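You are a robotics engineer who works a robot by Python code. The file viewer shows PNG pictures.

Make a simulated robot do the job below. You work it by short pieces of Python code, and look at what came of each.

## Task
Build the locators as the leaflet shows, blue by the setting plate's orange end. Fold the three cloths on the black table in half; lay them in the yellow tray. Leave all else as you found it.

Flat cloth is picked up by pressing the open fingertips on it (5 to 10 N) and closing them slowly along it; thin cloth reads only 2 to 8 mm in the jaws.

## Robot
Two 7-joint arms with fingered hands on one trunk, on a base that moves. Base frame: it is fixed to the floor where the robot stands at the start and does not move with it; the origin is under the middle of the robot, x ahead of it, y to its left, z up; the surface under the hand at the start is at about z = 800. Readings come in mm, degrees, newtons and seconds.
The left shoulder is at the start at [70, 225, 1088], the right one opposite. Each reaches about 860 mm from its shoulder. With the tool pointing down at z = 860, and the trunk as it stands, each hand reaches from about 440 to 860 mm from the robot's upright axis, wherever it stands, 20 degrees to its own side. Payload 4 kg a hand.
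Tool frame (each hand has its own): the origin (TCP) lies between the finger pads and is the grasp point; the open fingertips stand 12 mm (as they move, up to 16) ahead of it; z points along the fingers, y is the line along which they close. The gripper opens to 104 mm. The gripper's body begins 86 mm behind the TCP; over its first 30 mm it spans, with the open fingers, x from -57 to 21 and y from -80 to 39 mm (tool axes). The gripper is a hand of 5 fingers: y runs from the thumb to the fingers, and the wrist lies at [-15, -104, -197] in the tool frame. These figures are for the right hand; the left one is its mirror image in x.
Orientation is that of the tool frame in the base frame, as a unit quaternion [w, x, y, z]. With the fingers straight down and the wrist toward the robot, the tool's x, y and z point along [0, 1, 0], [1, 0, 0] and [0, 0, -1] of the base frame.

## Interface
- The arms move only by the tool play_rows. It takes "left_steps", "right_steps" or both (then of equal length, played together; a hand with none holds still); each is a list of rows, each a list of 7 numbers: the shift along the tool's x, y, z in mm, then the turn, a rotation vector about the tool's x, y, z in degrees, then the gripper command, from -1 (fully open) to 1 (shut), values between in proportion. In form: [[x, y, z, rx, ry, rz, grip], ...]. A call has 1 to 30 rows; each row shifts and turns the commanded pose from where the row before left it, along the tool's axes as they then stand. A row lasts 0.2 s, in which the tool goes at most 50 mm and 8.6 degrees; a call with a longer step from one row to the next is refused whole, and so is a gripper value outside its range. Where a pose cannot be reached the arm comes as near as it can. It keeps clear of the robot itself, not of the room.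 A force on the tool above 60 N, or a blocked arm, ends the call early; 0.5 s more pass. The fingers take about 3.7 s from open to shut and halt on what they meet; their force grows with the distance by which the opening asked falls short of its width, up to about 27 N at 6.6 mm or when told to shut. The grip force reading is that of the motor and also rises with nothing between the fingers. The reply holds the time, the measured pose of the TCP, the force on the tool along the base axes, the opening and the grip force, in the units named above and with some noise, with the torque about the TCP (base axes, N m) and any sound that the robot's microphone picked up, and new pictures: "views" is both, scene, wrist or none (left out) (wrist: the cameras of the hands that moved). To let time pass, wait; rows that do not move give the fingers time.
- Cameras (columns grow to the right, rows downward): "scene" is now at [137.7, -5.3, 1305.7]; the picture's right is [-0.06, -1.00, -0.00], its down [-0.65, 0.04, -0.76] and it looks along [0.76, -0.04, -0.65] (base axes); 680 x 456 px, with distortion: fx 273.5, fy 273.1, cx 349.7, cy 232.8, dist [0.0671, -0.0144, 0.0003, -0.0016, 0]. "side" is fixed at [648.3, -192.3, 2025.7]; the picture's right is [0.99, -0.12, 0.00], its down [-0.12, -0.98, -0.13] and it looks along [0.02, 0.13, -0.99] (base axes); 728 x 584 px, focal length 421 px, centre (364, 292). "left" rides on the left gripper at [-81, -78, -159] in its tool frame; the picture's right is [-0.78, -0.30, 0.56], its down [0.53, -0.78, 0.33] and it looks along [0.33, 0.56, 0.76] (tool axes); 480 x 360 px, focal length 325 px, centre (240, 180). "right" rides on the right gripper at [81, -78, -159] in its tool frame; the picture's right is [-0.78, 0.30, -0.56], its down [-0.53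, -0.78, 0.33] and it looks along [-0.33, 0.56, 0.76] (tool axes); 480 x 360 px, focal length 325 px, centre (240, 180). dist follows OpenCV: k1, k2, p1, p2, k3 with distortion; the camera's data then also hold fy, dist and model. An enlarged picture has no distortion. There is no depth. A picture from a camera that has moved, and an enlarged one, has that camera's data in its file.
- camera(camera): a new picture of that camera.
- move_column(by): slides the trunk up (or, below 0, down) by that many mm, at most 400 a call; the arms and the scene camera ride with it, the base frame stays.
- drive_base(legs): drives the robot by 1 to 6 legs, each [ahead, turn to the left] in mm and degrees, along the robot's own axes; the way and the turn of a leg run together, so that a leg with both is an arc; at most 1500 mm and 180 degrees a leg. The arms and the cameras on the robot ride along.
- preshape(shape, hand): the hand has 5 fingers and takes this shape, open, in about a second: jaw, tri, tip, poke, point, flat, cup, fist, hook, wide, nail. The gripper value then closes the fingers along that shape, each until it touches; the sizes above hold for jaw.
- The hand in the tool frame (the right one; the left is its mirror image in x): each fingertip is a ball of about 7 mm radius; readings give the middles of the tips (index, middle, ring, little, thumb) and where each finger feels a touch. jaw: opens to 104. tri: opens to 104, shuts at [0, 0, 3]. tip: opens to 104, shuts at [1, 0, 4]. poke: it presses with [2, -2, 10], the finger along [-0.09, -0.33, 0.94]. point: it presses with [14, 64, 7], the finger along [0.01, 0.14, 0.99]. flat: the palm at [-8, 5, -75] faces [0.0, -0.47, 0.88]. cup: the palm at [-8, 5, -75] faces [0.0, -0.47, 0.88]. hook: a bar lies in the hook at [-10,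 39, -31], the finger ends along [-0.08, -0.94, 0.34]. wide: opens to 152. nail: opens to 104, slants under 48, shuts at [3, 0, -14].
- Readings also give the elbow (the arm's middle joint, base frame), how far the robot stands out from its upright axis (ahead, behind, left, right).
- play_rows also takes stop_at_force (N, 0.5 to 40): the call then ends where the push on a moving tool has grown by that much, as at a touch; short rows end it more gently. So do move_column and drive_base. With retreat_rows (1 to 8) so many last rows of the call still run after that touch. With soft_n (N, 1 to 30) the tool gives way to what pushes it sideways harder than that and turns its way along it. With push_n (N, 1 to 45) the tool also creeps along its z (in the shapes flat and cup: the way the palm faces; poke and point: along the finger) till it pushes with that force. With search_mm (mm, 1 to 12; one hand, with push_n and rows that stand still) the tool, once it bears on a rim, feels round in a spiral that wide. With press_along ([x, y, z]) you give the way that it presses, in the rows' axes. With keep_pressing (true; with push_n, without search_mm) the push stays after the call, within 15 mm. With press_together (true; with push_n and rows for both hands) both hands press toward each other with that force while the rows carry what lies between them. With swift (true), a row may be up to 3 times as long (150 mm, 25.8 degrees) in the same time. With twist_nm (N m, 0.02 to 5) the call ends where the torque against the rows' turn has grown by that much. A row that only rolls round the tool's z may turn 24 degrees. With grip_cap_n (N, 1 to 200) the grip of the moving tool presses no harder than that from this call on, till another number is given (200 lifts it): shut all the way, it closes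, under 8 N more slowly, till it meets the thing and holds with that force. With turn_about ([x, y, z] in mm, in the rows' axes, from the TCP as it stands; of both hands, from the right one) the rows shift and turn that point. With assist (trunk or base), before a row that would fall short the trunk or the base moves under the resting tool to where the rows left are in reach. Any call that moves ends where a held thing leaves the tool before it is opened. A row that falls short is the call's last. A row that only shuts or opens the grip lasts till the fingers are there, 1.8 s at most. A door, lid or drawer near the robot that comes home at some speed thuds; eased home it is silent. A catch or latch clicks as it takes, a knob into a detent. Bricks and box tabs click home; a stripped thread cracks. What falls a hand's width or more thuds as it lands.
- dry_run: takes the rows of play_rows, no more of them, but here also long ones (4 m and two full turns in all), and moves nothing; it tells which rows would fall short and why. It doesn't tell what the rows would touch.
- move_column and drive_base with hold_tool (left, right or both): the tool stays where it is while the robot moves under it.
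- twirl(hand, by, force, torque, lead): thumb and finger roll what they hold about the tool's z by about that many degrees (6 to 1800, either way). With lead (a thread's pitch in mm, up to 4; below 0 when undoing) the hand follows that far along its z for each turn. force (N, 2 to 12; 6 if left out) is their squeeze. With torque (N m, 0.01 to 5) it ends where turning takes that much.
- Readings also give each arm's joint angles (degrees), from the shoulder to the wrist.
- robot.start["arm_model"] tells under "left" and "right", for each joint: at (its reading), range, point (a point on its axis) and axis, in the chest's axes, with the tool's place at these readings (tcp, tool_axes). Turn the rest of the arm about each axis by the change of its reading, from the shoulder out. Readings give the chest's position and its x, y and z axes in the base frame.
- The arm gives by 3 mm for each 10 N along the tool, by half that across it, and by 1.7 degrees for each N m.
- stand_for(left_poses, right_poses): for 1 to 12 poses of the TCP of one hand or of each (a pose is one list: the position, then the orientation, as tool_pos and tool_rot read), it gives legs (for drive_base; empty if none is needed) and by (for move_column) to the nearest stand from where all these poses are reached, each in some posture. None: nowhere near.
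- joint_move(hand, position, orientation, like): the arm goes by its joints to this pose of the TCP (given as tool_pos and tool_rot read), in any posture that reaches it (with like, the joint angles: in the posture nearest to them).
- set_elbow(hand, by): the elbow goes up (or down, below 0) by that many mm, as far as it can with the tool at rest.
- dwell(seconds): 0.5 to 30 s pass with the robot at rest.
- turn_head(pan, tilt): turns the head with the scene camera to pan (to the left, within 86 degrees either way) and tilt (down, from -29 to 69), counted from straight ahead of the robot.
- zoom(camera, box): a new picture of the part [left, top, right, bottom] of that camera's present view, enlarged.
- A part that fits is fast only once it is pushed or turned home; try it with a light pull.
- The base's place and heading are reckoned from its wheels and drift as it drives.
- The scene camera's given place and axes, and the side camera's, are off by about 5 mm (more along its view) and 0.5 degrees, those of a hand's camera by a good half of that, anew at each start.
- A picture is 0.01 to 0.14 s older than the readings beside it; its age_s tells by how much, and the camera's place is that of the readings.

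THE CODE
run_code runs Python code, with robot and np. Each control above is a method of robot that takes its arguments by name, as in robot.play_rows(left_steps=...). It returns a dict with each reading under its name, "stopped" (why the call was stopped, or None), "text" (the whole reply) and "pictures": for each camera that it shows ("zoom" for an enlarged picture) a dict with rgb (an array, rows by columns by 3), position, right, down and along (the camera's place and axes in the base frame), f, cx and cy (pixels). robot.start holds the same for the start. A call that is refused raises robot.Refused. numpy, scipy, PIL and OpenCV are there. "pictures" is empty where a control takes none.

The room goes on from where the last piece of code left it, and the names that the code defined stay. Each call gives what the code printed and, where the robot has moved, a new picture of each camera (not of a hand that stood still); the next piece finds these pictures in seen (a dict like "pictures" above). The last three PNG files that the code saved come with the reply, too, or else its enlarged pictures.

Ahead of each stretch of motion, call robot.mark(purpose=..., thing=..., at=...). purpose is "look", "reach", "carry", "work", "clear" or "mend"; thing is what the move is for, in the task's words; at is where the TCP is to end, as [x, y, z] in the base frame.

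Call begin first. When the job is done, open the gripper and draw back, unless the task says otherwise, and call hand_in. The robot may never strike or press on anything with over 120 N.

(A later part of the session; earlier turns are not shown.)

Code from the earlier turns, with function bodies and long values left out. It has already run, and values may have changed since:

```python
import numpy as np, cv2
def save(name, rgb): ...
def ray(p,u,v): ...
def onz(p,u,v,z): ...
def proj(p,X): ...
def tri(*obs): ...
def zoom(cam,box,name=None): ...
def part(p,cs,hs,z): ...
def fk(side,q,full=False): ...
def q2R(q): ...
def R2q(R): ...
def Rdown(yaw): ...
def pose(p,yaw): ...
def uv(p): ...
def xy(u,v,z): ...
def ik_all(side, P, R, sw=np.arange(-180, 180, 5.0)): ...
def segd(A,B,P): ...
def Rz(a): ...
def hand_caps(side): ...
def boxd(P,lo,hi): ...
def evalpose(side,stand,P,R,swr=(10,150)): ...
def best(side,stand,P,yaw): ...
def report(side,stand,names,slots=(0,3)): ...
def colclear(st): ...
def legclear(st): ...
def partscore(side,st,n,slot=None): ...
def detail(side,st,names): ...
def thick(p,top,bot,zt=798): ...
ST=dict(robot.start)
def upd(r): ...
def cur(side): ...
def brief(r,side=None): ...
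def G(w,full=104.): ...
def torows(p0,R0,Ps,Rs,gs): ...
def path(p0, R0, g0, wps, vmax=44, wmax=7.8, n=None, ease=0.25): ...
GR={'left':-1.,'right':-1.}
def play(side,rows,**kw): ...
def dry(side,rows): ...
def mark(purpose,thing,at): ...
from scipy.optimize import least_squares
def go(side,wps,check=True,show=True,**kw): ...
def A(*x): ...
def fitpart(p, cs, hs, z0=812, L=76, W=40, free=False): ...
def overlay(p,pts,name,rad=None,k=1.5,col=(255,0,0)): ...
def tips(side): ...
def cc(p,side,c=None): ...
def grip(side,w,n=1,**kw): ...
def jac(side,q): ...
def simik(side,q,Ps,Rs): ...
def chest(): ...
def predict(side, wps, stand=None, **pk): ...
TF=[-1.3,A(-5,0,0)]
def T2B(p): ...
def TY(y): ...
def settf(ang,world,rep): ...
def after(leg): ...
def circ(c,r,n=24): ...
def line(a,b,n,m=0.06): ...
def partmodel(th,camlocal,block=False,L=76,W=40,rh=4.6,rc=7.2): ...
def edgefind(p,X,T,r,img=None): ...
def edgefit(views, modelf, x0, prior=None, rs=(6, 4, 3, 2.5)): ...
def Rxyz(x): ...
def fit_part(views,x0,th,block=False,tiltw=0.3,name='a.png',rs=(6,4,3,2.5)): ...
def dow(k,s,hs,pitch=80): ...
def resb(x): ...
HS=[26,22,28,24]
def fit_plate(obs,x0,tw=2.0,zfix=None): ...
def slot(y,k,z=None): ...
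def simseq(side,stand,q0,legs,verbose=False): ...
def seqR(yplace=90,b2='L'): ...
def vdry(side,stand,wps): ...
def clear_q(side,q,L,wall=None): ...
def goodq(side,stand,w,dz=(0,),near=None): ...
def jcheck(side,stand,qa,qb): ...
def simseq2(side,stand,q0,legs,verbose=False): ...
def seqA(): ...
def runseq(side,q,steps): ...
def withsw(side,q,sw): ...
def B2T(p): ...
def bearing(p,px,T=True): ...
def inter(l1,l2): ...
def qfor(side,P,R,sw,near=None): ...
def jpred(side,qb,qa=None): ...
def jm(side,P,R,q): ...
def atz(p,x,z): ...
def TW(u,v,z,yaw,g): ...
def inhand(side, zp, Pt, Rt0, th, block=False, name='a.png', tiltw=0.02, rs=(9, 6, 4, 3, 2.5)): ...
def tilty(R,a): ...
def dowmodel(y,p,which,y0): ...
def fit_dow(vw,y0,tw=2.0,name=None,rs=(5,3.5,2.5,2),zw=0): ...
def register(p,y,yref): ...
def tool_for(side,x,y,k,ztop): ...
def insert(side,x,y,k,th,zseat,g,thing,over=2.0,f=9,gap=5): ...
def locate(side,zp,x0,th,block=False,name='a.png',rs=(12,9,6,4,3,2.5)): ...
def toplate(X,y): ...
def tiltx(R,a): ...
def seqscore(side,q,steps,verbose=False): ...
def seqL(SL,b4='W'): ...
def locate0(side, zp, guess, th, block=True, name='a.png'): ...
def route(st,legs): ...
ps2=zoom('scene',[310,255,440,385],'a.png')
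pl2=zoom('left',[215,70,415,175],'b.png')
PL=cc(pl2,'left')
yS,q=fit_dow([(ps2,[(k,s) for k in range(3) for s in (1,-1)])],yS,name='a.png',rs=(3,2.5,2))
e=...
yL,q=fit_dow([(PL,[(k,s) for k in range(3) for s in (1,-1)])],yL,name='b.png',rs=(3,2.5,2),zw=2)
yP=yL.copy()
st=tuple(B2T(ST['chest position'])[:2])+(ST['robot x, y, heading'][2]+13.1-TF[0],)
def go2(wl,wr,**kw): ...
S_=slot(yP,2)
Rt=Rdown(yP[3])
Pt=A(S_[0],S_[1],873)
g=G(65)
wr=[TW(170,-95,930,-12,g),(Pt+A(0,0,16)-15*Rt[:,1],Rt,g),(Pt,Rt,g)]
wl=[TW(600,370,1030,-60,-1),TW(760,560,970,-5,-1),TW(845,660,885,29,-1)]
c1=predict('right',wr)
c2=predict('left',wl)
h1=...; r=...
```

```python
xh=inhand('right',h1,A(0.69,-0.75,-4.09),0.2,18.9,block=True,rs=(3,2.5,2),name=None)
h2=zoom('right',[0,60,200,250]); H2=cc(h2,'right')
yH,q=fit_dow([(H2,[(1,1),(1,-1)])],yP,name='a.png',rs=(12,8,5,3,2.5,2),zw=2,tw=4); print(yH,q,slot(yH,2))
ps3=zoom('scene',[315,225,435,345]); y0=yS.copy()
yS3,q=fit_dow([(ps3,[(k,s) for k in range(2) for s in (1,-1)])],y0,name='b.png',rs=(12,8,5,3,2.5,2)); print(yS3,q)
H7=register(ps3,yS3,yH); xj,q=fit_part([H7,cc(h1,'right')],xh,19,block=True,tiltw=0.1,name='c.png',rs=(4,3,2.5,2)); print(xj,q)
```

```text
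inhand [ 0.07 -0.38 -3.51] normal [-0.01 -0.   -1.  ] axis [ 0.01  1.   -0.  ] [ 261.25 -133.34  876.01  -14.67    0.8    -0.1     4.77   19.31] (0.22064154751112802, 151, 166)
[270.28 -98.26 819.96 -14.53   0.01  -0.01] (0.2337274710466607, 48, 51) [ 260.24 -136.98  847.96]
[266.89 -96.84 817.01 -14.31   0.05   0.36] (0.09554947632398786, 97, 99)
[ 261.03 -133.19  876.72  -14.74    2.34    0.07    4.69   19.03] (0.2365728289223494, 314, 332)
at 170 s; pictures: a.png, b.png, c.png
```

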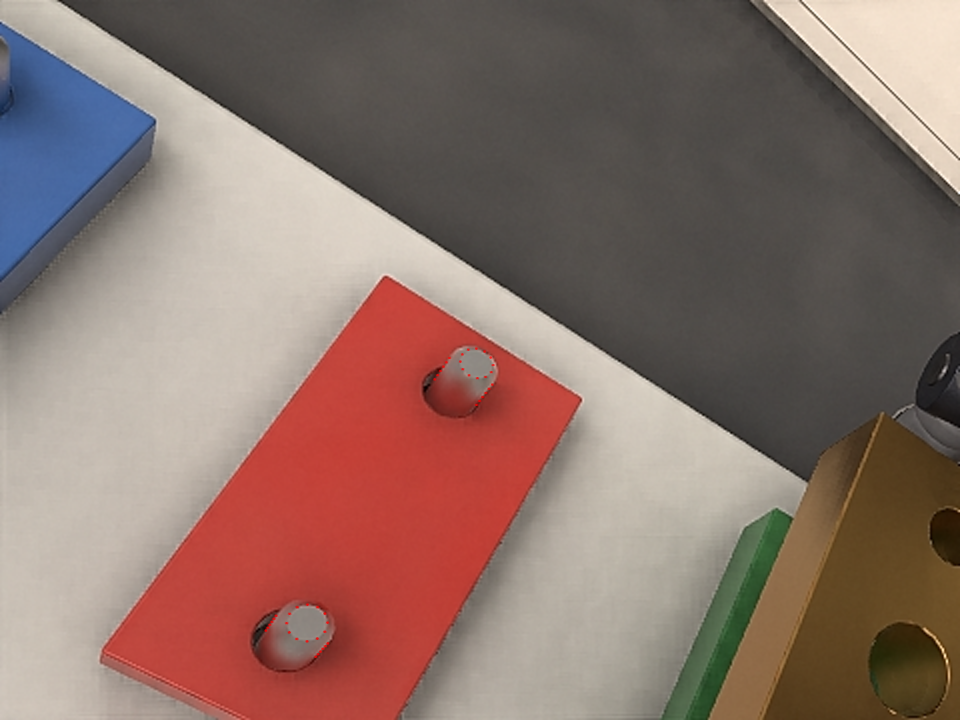

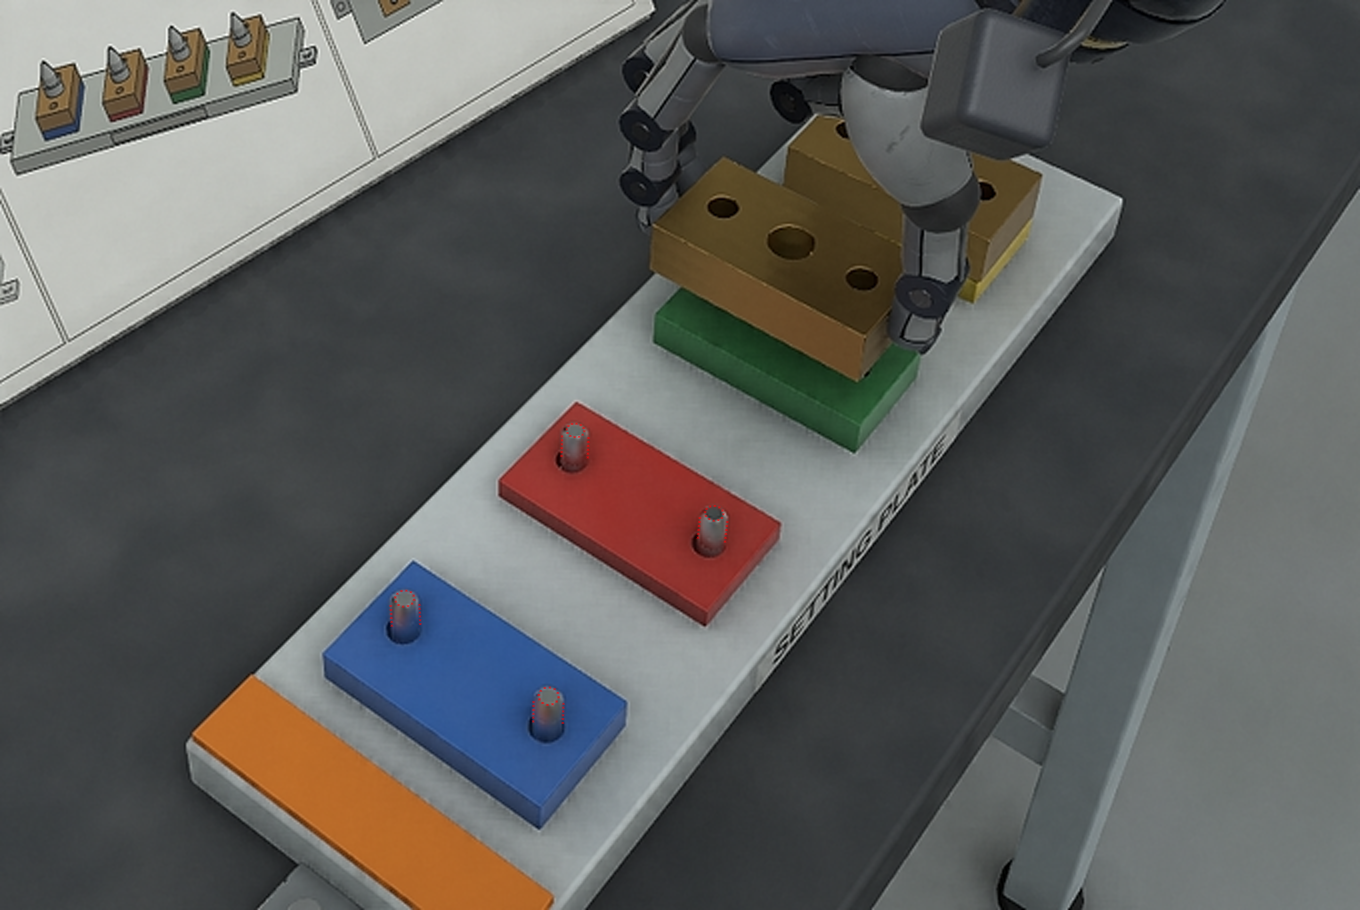

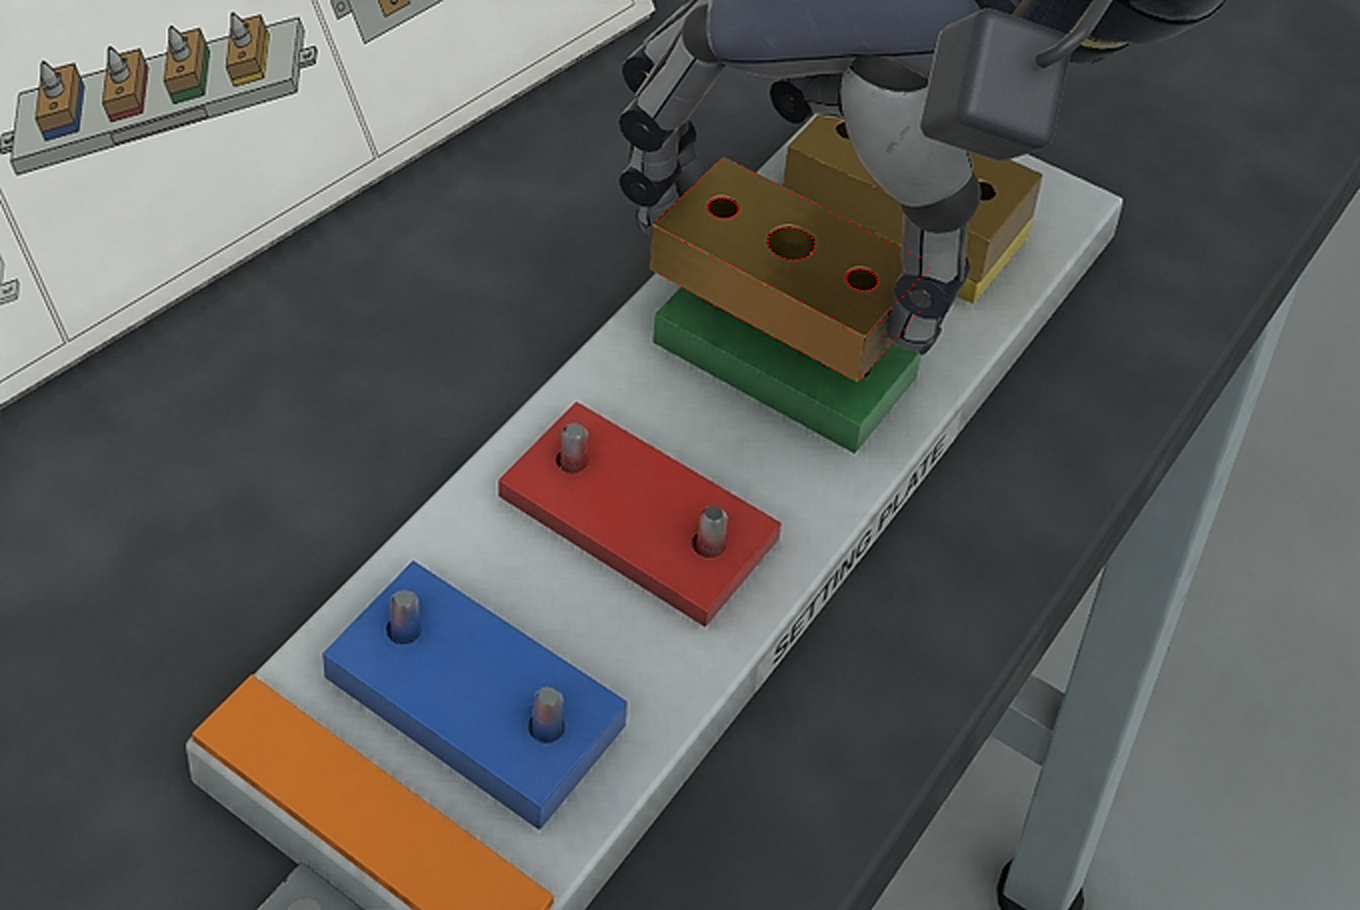

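```python
xm=(xh+xj)/2; xm[4]=1.0
r=insert('right',xm,yH,2,20,834,G(65),'brown block',over=3.5,f=11,gap=3)
h1=zoom('right',[150,140,330,320],'a.png'); h7=zoom('scene',[345,225,445,305],'b.png')
```

```text
8 rows
stopped: None t 171.4
right [ 260.9 -137.6  848.9] yaw -14.5 z [ 0.   -0.02 -1.  ] F [-1.7, -2.3, -0.9] w 68.6 f 14.5 q [84.3, 43.7, -94.3, 94.6, 81.3, -44.9, 4.7] el [-141.0, -43.0, 1090.0]
seat expected [ 260.68 -137.28  850.14] got [ 0.22 -0.32 -1.24] [[9.0, 37.2, 3.7], [-9.4, 38.7, 4.2], None, None, [0.4, -37.7, 2.7]]
at 171 s; pictures: scene, right, side, a.png, b.png
```

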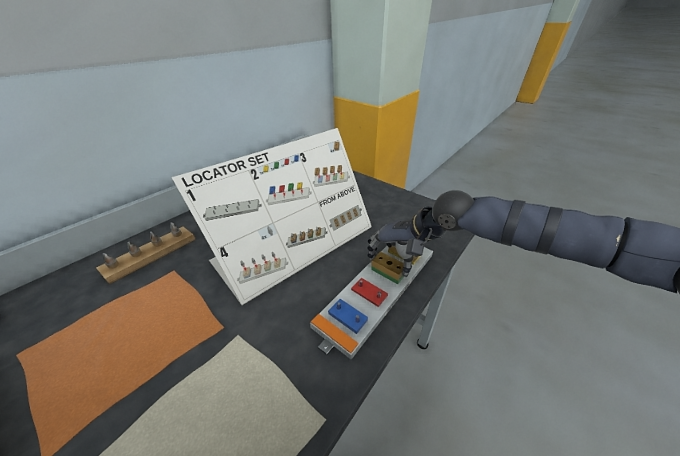

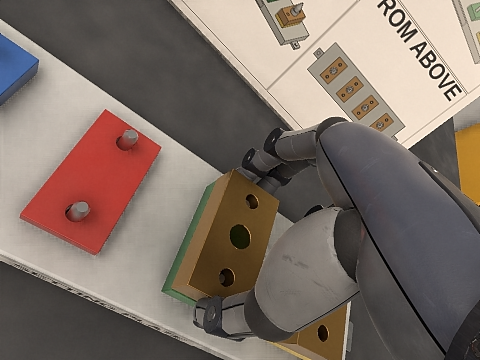

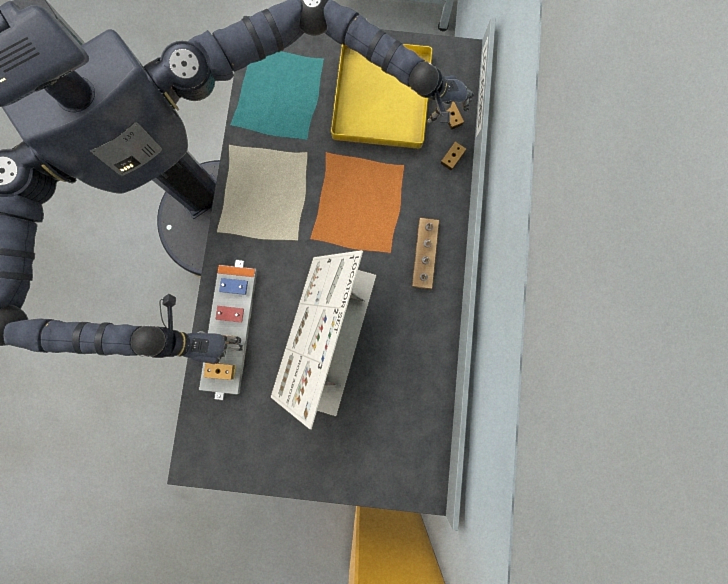

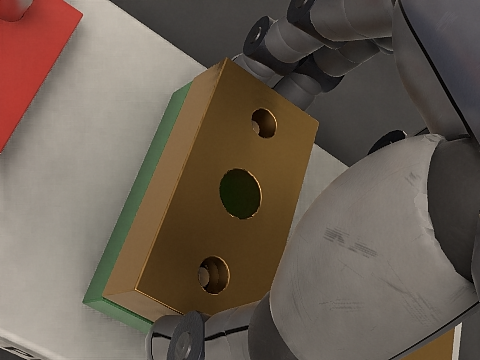

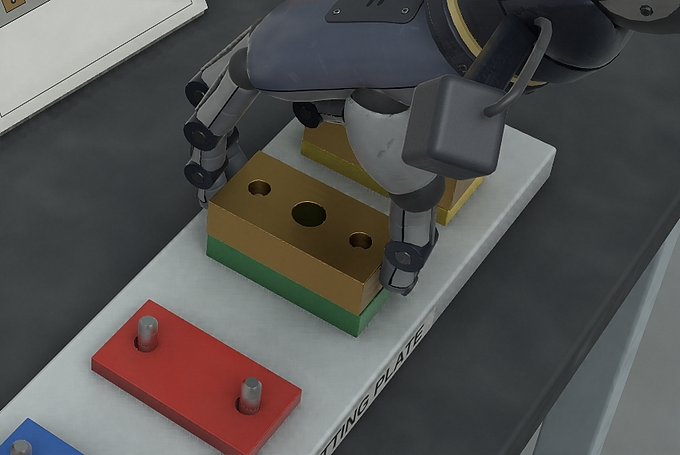

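```python
p,R=cur('right')
mark('clear','brown block',p+A(0,0,40))
r=play('right',[[0,0,-0.5,0,0,0,G(88)]])
mark('reach','brown block',T2B([871,696,815]))
r=upd(robot.preshape(shape='tri',hand='left')); GR['left']=-1; print(r['left_fingertips'])
zy=zoom('left',[190,160,340,280]); c=cc(zy,'left')
x0=np.r_[T2B([871,696,819]),TY(119.1)]; print(x0,proj(c,x0[:3]))
z4=zoom('left',[340,135,480,265],'b.png'); x4=np.r_[T2B([884,564,819]),TY(60.5)]; print(x4,proj(cc(z4,'left'),x4[:3]))
save('a.png',zy['rgb'])
```

```text
[[-9.4, 58.7, 3.0], [9.3, 59.1, 4.1], [24.7, -7.9, -52.4], [37.1, -9.4, -57.3], [-0.4, -58.7, 1.3]]
[1023.57  451.23  819.    104.34] [222.77 177.63]
[1002.51  320.27  819.     45.74] [373.46 161.73]
at 174 s; pictures: scene, right, side, b.png, a.png
```

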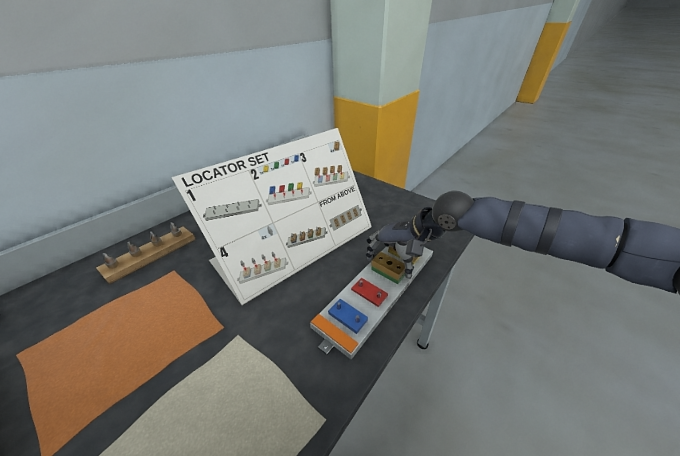

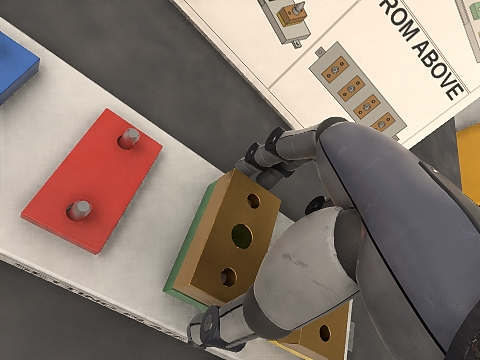

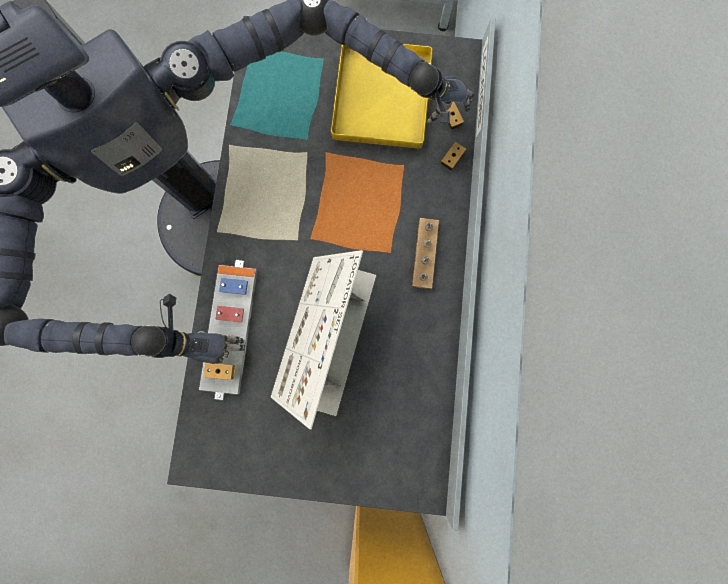

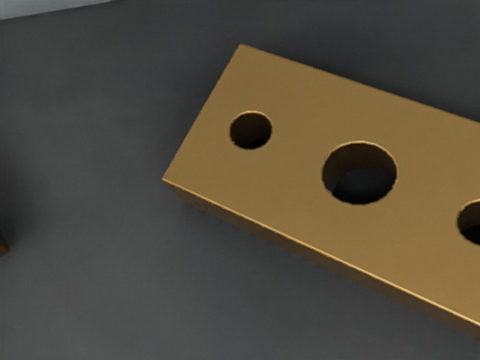

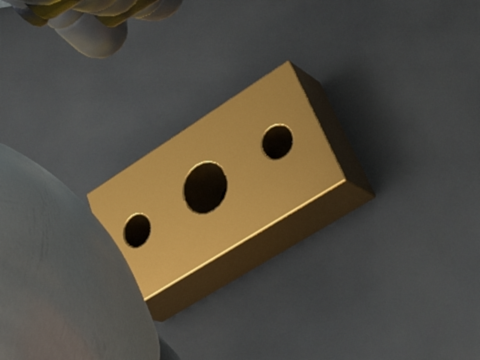

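```python
c=cc(zy,'left'); x0,e=fitpart(c,[(88,195),(289,61),(346,179)],[(137,230),(277,142)],z0=819.5); print(x0,e)
x3=locate('left',zy,np.r_[atz(c,x0,819.5),x0[3]],20,block=True,rs=(5,3,2.5),name='a.png')
c=cc(z4,'left'); x0,e=fitpart(c,[(240,45),(163,180)],[(251,130),(483,223)],z0=819.5); print(x0,e)
x4=locate('left',z4,np.r_[atz(c,x0,819.5),x0[3]],20,block=True,rs=(8,5,3,2.5),name='b.png')
w1=onz(c,0,21,800);w2=onz(c,110,1,800); print('wall',B2T(w1),B2T(w2),'b3',B2T(x3[:3]),'b4',B2T(x4[:3]))
yaw=x3[3]+90; yaw-=180*np.round((yaw-14)/180); Rb_=Rdown(yaw); Pb=A(x3[0],x3[1],814.5)
p,R=cur('right')
wr=[(p+A(0,0,40),R,G(90)),TW(190,-110,925,-5,G(100)),TW(70,-170,950,-10,-1)]
wl=[(Pb+A(0,0,40)-3*Rb_[:,1],Rb_,G(66)),(Pb+A(0,0,22),Rb_,G(56))]
c1=predict('right',wr); c2=predict('left',wl+[(Pb,Rb_,0)])
r=go2(wl,wr,nmin=9)
zy=zoom('left',[160,150,340,310]); x3=locate('left',zy,x3,20,block=True,name='c.png')
```

```text
[1022.54  457.48  818.38  -75.35] 1.304068475288517
fit [1021.84  456.57  820.39  -75.55   -0.15   -0.11    4.59   19.06] (0.01585344734058277, 160, 161) -> [1022.2   457.08  819.5 ]
[1001.24  324.01  817.84 -134.03] 1.4764289196400284
fit [1000.61  324.    820.15 -134.1    -0.11    0.11    4.64   19.15] (0.014570356582351719, 125, 125) -> [1000.82  323.99  819.5 ]
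wall [945.9  665.52 800.  ] [946.37 629.67 800.  ] b3 [868.19 701.31 819.5 ] b4 [881.41 567.16 819.5 ]
rows 9 hand clr 110 arm clr 315 jointmargin 40 err 0 elbowz 1099 q [ 93.  77. -88. 103. 100. -59. -15.] el [-306.   51. 1122.]
rows 4 hand clr 385 arm clr 421 jointmargin 49 err 0 elbowz 1091 q [ 63.  82. -80.  51.  65. -52.  60.] el [ 649.  581. 1091.]
9 rows
stopped: None t 176.8
left [1022.6  457.4  837.5] yaw 14.5 z [ 0.01 -0.   -1.  ] F [-2.4, -3.6, -0.9] w 56.1 f 0.1 q [64.5, 83.7, -77.6, 53.4, 63.4, -54.7, 59.6] el [647.0, 588.0, 1097.0]
right [  28.7 -182.3  950.7] yaw -24.7 z [-0. -0. -1.] F [0.4, -2.0, 0.9] w 101.4 f 0.0 q [92.9, 77.4, -87.8, 102.8, 100.3, -58.6, -14.6] el [-307.0, 51.0, 1122.0]
fit [1021.44  456.64  820.7   -75.59   -0.14   -0.15    4.57   18.84] (0.215902192025741, 153, 156) -> [1021.84  457.28  819.5 ]
at 177 s; pictures: scene, right, left, side, a.png, b.png, c.png
```

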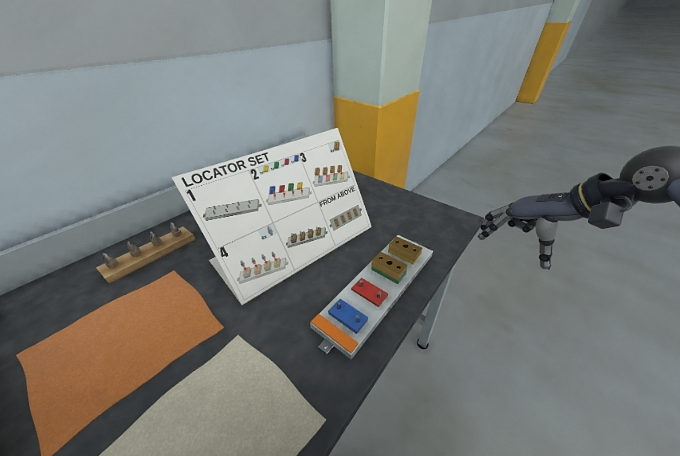

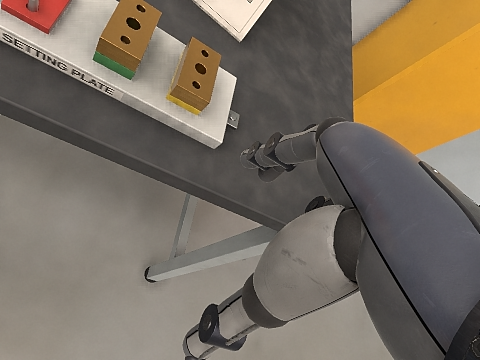

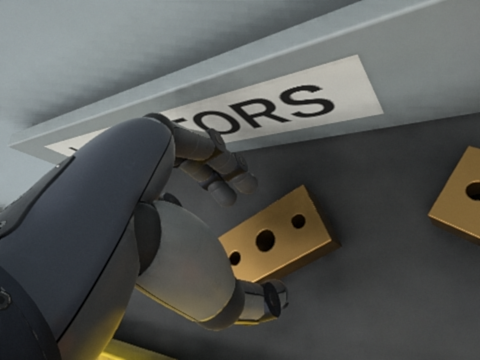

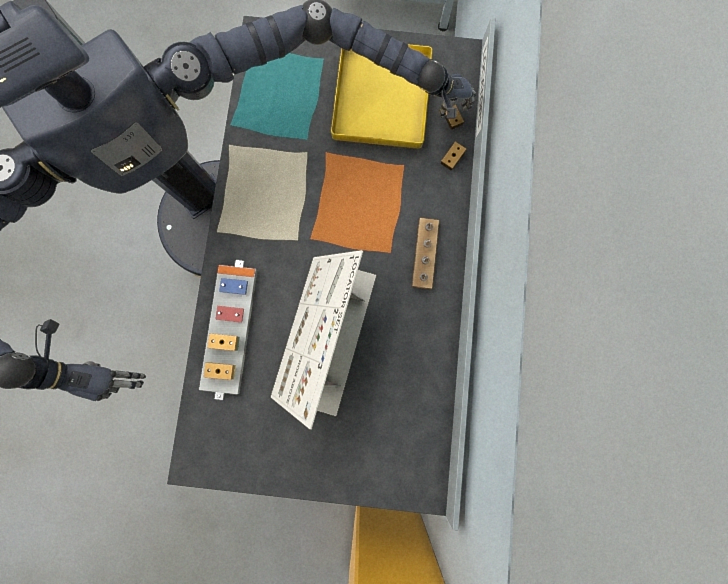

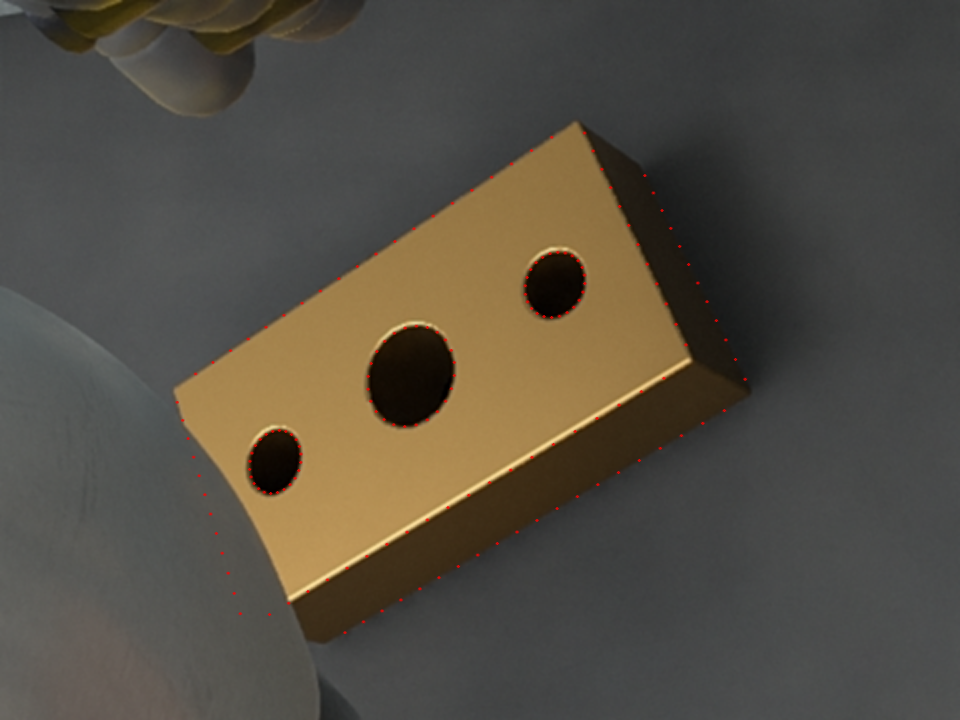

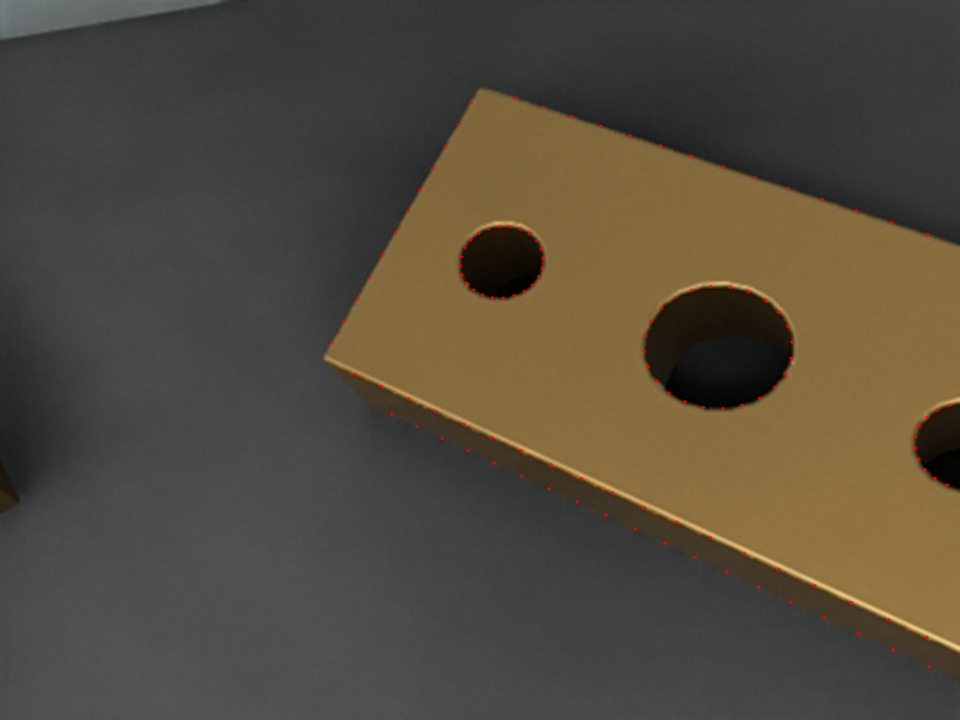

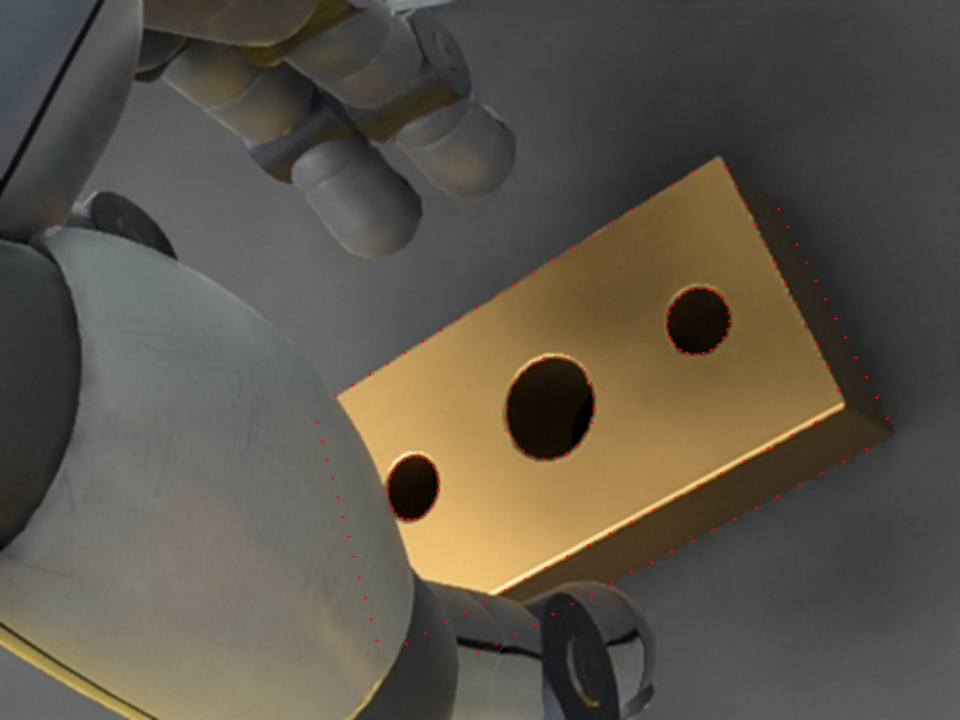

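```python
yaw=x3[3]+90; Rb_=Rdown(yaw); Pb=A(x3[0],x3[1],814.5)
r=go('left',[(Pb,Rb_,G(52))],vmax=9)
r=grip('left',30,2); brief(r,'left'); print(r.get('left_touch'))
g=G(30); p,R=cur('left'); S_=slot(yH,1); Rt=Rdown(yH[3]-90); Pt=A(S_[0],S_[1],868)
wps=[(p+A(-2,0,25),R,g),TW(835,660,890,22,g),TW(770,520,915,-5,g),TW(565,340,925,-50,g),TW(400,200,915,-72,g),(Pt+A(0,0,14)-30*Rt[:,1],Rt,g),(Pt,Rt,g)]
cl=predict('left',wps)
if ST['left_finger_force']>10 and cl[:,:2].min()>30:
    mark('carry','brown block',Pt)
    r=go('left',wps); print(r.get('left_touch'))
    h1=zoom('left',[160,140,340,310]); xh=inhand('left',h1,A(0,0,-5.5),90,19.2,block=True,rs=(6,4,3,2.5))
```

```text
4 rows
stopped: None t 178.1
left [1021.5  457.5  814.4] yaw 14.5 z [-0.01  0.   -1.  ] F [-2.2, -3.2, -1.9] w 51.9 f 0.0 q [62.0, 82.1, -78.5, 51.2, 64.9, -52.2, 60.0] el [649.0, 580.0, 1090.0]
stopped: None t 179.6
left [1021.8  458.2  813.9] yaw 14.5 z [-0.  0. -1.] F [-0.9, -3.1, -2.1] w 32.1 f 13.1 q [61.9, 82.2, -78.5, 51.3, 64.8, -52.0, 60.3] el [649.0, 581.0, 1090.0]
[[-9.8, 20.7, 4.6], [8.4, 21.2, 3.2], None, None, [0.1, -19.5, 3.0]]
rows 24 hand clr 41 arm clr 171 jointmargin 13 err 0 elbowz 1034 q [ 74.  18. -80.  98.  53. -67.  40.] el [ 548.  247. 1034.]
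24 rows
stopped: None t 185.0
left [278.5 -58.3 868.6] yaw -104.8 z [-0. -0. -1.] F [-1.8, -4.2, -4.6] w 33.4 f 14.2 q [76.2, 18.1, -82.7, 98.5, 54.0, -65.6, 41.2] el [551.0, 246.0, 1044.0]
[[-8.3, 20.2, 4.3], [9.3, 20.0, 3.8], None, None, [0.5, -20.4, 2.7]]
inhand [ 0.56  0.34 -2.49] normal [ 0. -0. -1.] axis [1.   0.02 0.  ] [278.96 -58.77 871.09 -15.99  -0.2    0.12   4.63  22.17] (0.25800671335931413, 117, 131)
at 185 s; pictures: scene, left, side, a.png
```

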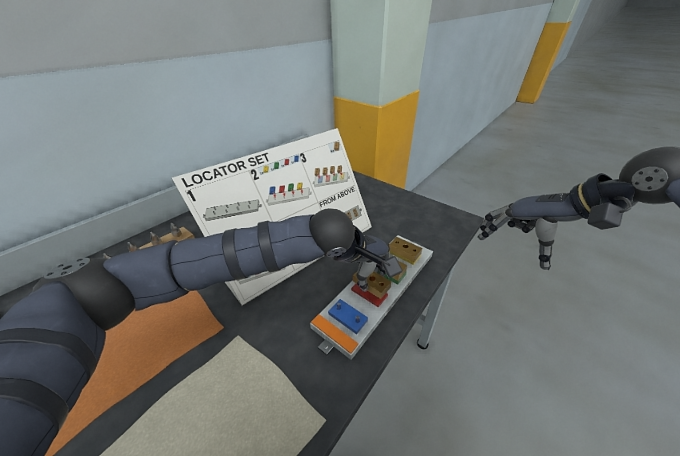

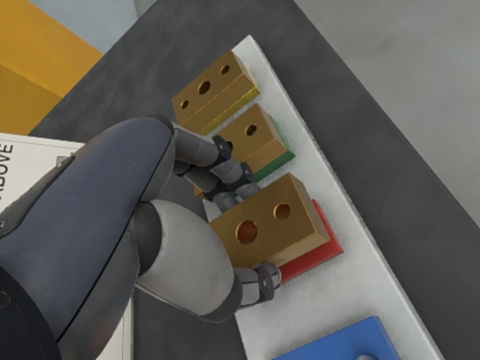

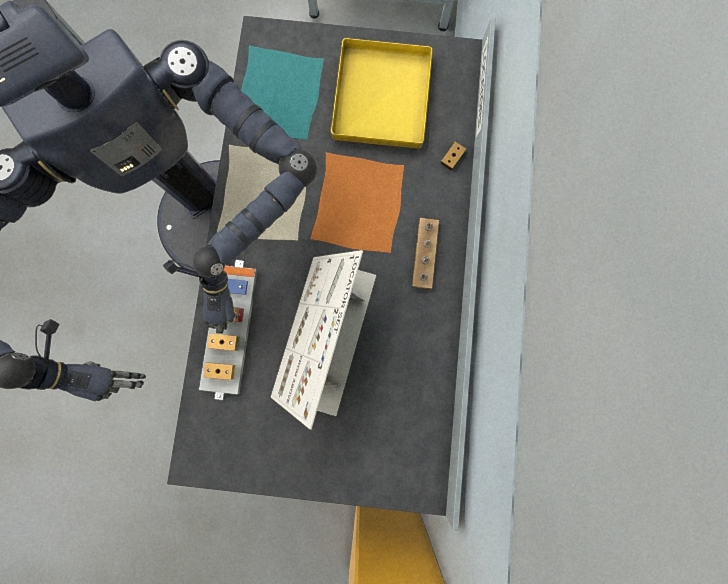

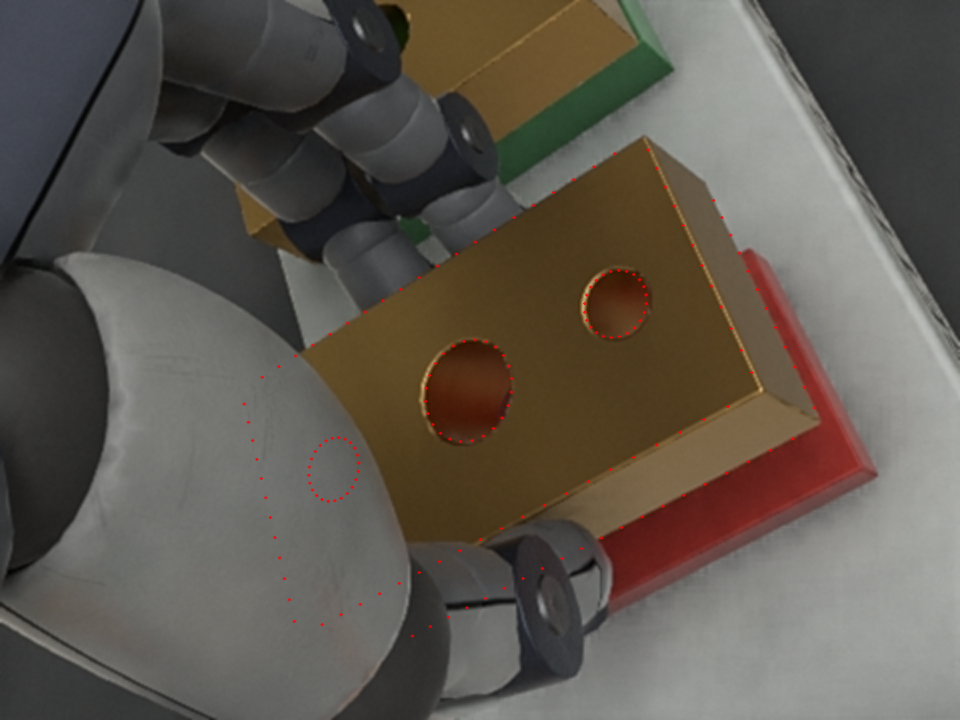

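```python
def seated(views,y,k,ztop,th,block,name=None,rs=(5,3.5,2.5,2)):
    # fit x,y,yaw of a seated part in the plate frame
    R0=Rxyz(y); c0=dow(k,0,HS)*[1,1,0]+A(0,0,ztop-820-0.3)
    def mf(x,p):
        X,T=partmodel(th-0.7 if th else 0,R0.T@(p['position']-y[:3])-c0,block,rh=4.72); R=R0@Rz(x[2])
        return X@R.T+R0@(c0+A(x[0],x[1],0))+y[:3],T@R.T
    x,q=edgefit(views,mf,[0,0,0],rs=rs)
    if name: overlay(views[0],mf(x,views[0])[0],name,k=2,rad=0.12)
    return x,q
SEAT={}
SEAT['red']=(1,828,8,False,seated([H2],yH,1,828,8,False)[0]); print(seated([H2],yH,1,828,8,False),seated([H7],yH,1,828,8,False))
SEAT['blue']=(0,832,12,False,seated([H7],yH,0,832,12,False)[0]); print(SEAT['blue'])
rz=zoom('right',[0,0,240,150],'c.png')
P2=register(ps2,yS,yH); print('b1',seated([P2],yH,3,850,20,True,name='a.png')); SEAT['b1']=(3,850,20,True,seated([P2],yH,3,850,20,True)[0])
def seatmodel(y,p,names,dows,y0):
    R0=Rxyz(y0); R=Rxyz(y); Xs=[];Ts=[]
    for n in names:
        k,zt,th,bl,x=SEAT[n]; c0=dow(k,0,HS)*[1,1,0]+A(x[0],x[1],zt-820.3)
        X,T=partmodel(th-0.7,R0.T@(p['position']-y0[:3])-c0,bl,rh=4.72); Xs.append((X@Rz(x[2]).T+c0)@R.T+y[:3]);Ts.append(T@Rz(x[2]).T@R.T)
    if dows: X,T=dowmodel(y,p,dows,y0); Xs.append(X);Ts.append(T)
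    return np.vstack(Xs),np.vstack(Ts)
def fit_seat(vw,y0,tw=3.0,zw=0.5,name=None,rs=(8,5,3.5,2.5,2)):
    y0=np.array(y0,float); W={id(v[0]):v[1:] for v in vw}
    y,q=edgefit([v[0] for v in vw],lambda y,p:seatmodel(y,p,*W[id(p)],y0),y0,prior=lambda y:np.array([y[4]*tw,y[5]*tw,(y[2]-820)*zw]),rs=rs)
    if name: overlay(vw[0][0],seatmodel(y,vw[0][0],*vw[0][1:],y0)[0],name,k=2,rad=0.1)
    return y,q
la=cc(zoom('left',[160,30,300,140]),'left'); lb=cc(zoom('left',[255,185,415,360]),'left')
yLL,q=fit_seat([(lb,['red','blue'],[]),(la,['b1'],[])],yH,name='b.png'); print(yLL,q,slot(yLL,1),slot(yH,1))
```

```text
(array([ 0.35,  0.55, -0.2 ]), (0.26797730054369395, 104, 106)) (array([ 0.56,  0.72, -0.22]), (0.01798245283310289, 141, 144))
(0, 832, 12, False, array([0.21, 0.62, 0.2 ]))
b1 (array([ 0.78, -1.36,  1.03]), (0.01881150680215766, 168, 168))
[270.74 -97.88 820.23 -14.82   0.82  -0.15] (0.4478101610721854, 288, 314) [280.84 -59.5  842.8 ] [280.31 -59.54 841.96]
at 185 s; pictures: c.png, a.png, b.png
```

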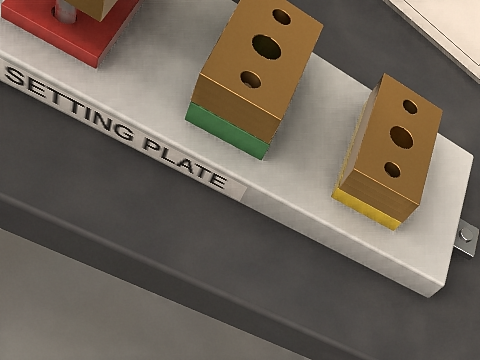

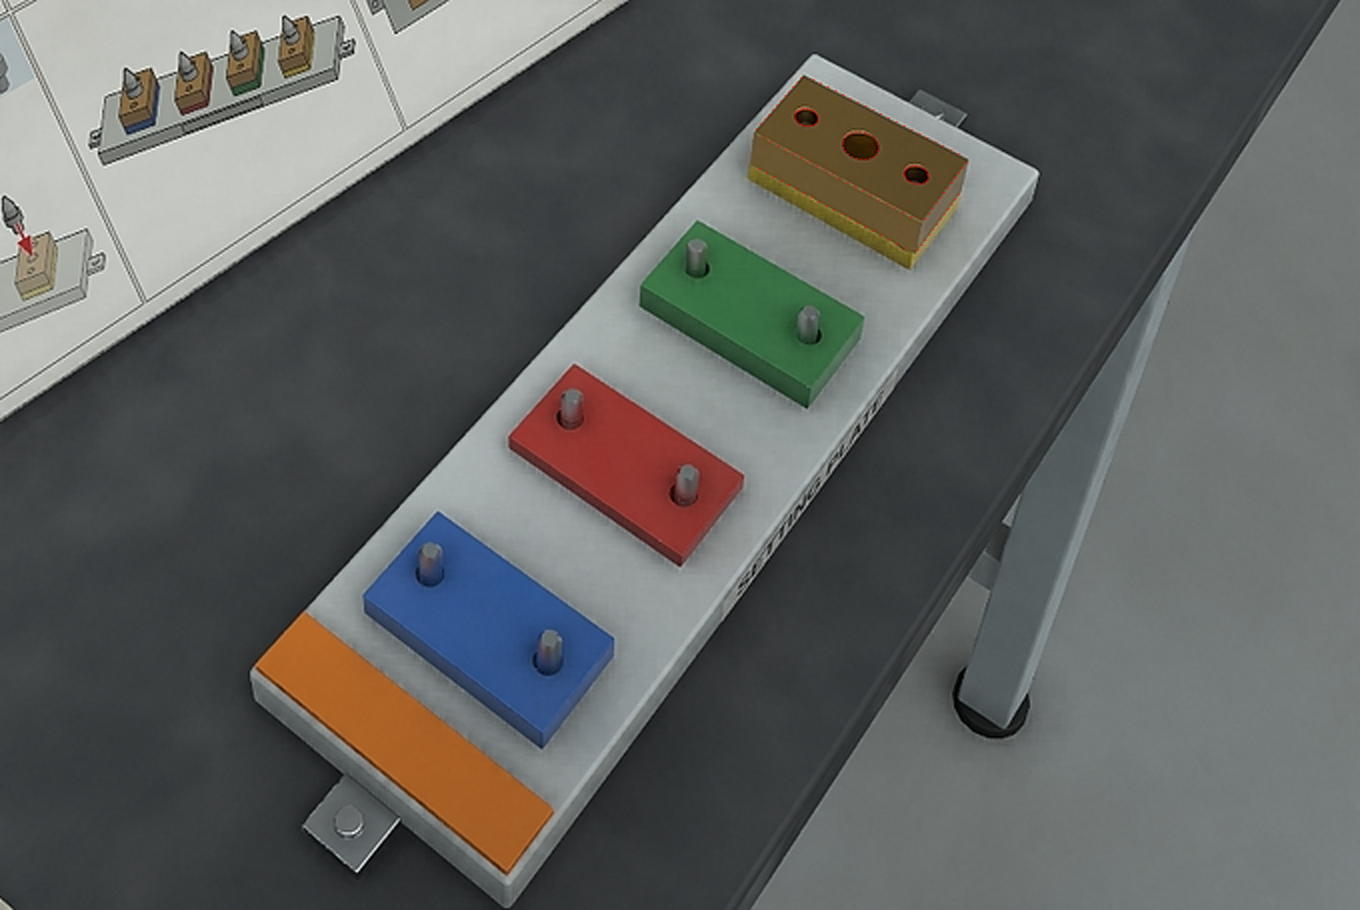

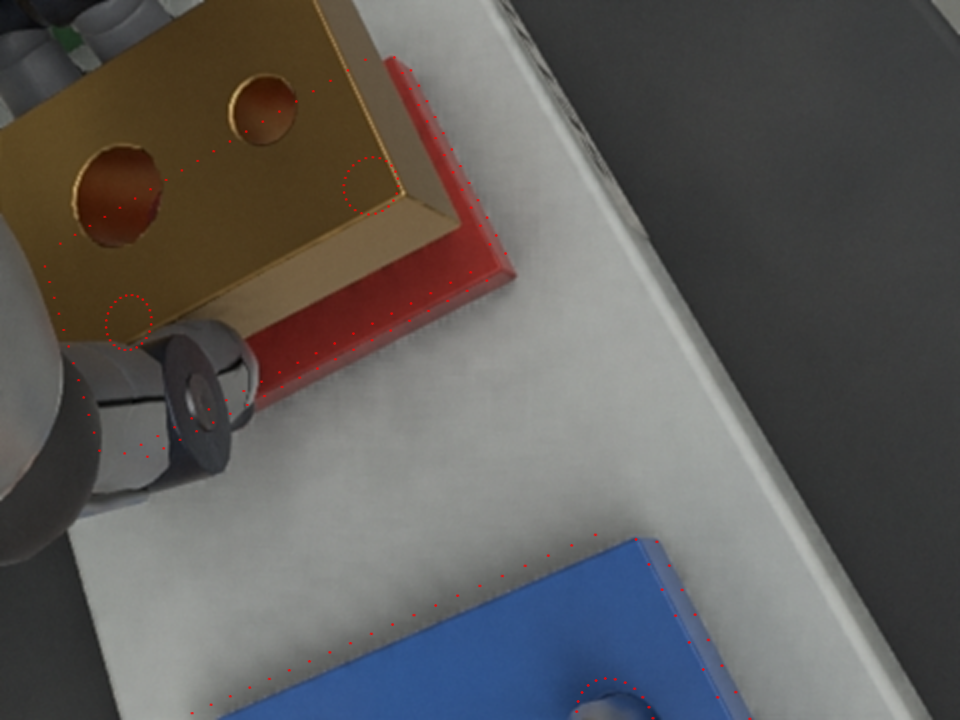

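```python
def spt(n,sx,sy,top=True):
    k,zt,th,bl,x=SEAT[n]; return Rz(x[2])@A(38*sx,20*sy,0)+dow(k,0,HS)*[1,1,0]+A(x[0],x[1],zt-820-(0 if top else th))
def fit_pts(obs,y0,tw=3,zw=0.5):
    def res(y):
        R=Rxyz(y); return np.r_[np.concatenate([proj(p,R@X+y[:3])-[u,v] for p,X,u,v in obs]),y[4]*tw,y[5]*tw,(y[2]-820)*zw]
    s=least_squares(res,y0); return s.x,np.abs(s.fun).max()
y0,e=fit_pts([(lb,spt('red',-1,1),251,135),(lb,spt('red',-1,1,False),258,138),(lb,spt('red',-1,-1),192,31),(lb,spt('blue',-1,-1),319,269)],yH); print(y0,e)
yLL,q=fit_seat([(lb,['red','blue'],[]),(la,['b1'],[])],y0,name='b.png',rs=(3,2.5,2)); print(yLL,q,slot(yLL,1),slot(yH,1))
overlay(la,seatmodel(yLL,la,['b1'],[],yLL)[0],'c.png',k=2,rad=0.1)
def fit_part2(views,x0,th,block,zprior=None,tiltw=0.1,rs=(4,3,2.5,2),name=None):
    x0=np.array(list(x0[:4])+[0,0],float); R0=Rxyz(x0)
    def mf(x,p):
        X,T=partmodel(th-0.7,R0.T@(p['position']-x0[:3]),block,rh=4.72); R=Rxyz(x); return X@R.T+x[:3],T@R.T
    x,q=edgefit(views,mf,x0,prior=lambda y:np.array([y[4]*tiltw,y[5]*tiltw,0 if zprior is None else (y[2]-zprior)*1.0]),rs=rs)
    if name: overlay(views[0],mf(x,views[0])[0],name,k=2,rad=0.12)
    return x,q
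H1=cc(h1,'left'); p,R=cur('left')
def pts_part(p_,obs,x0,zp):
    def res(x): return np.r_[np.concatenate([proj(p_,Rxyz(x)@A(*X)+x[:3])-[u,v] for X,u,v in obs]),x[4]*0.5,x[5]*0.5,(x[2]-zp)*0.2]
    s=least_squares(res,list(x0[:4])+[0,0]); return s.x,np.abs(s.fun).max()
x0,e=pts_part(H1,[((-38,-20,0),323,68),((-38,20,0),380.5,195.5),((-38,20,-19.5),409,211),((-38,-20,-19.5),354,92),((-25,0,0),308,151.5),((0,0,0),233,196)],xh,p[2]+5.8); print(x0,e,R.T@(x0[:3]-p))
xh,q=fit_part2([H1],x0,20,True,name='a.png',rs=(2.5,2)); print(xh,q,R.T@(xh[:3]-p))
```

```text
[273.32 -95.57 820.48 -13.46  -0.03   0.06] 2.128053684365085
[273.92 -96.61 819.87 -13.54  -0.05  -1.05] (0.41059933233282986, 200, 236) [282.9  -57.61 841.83] [280.31 -59.54 841.96]
[278.44 -57.51 872.77 -16.3    1.26   0.46] 1.0901647112975184 [-0.26 -0.74 -4.17]
[278.37 -57.18 873.43 -16.59   0.45   1.06] (0.22587663791652113, 115, 130) [-0.42 -1.04 -4.84]
at 185 s; pictures: b.png, c.png, a.png
```

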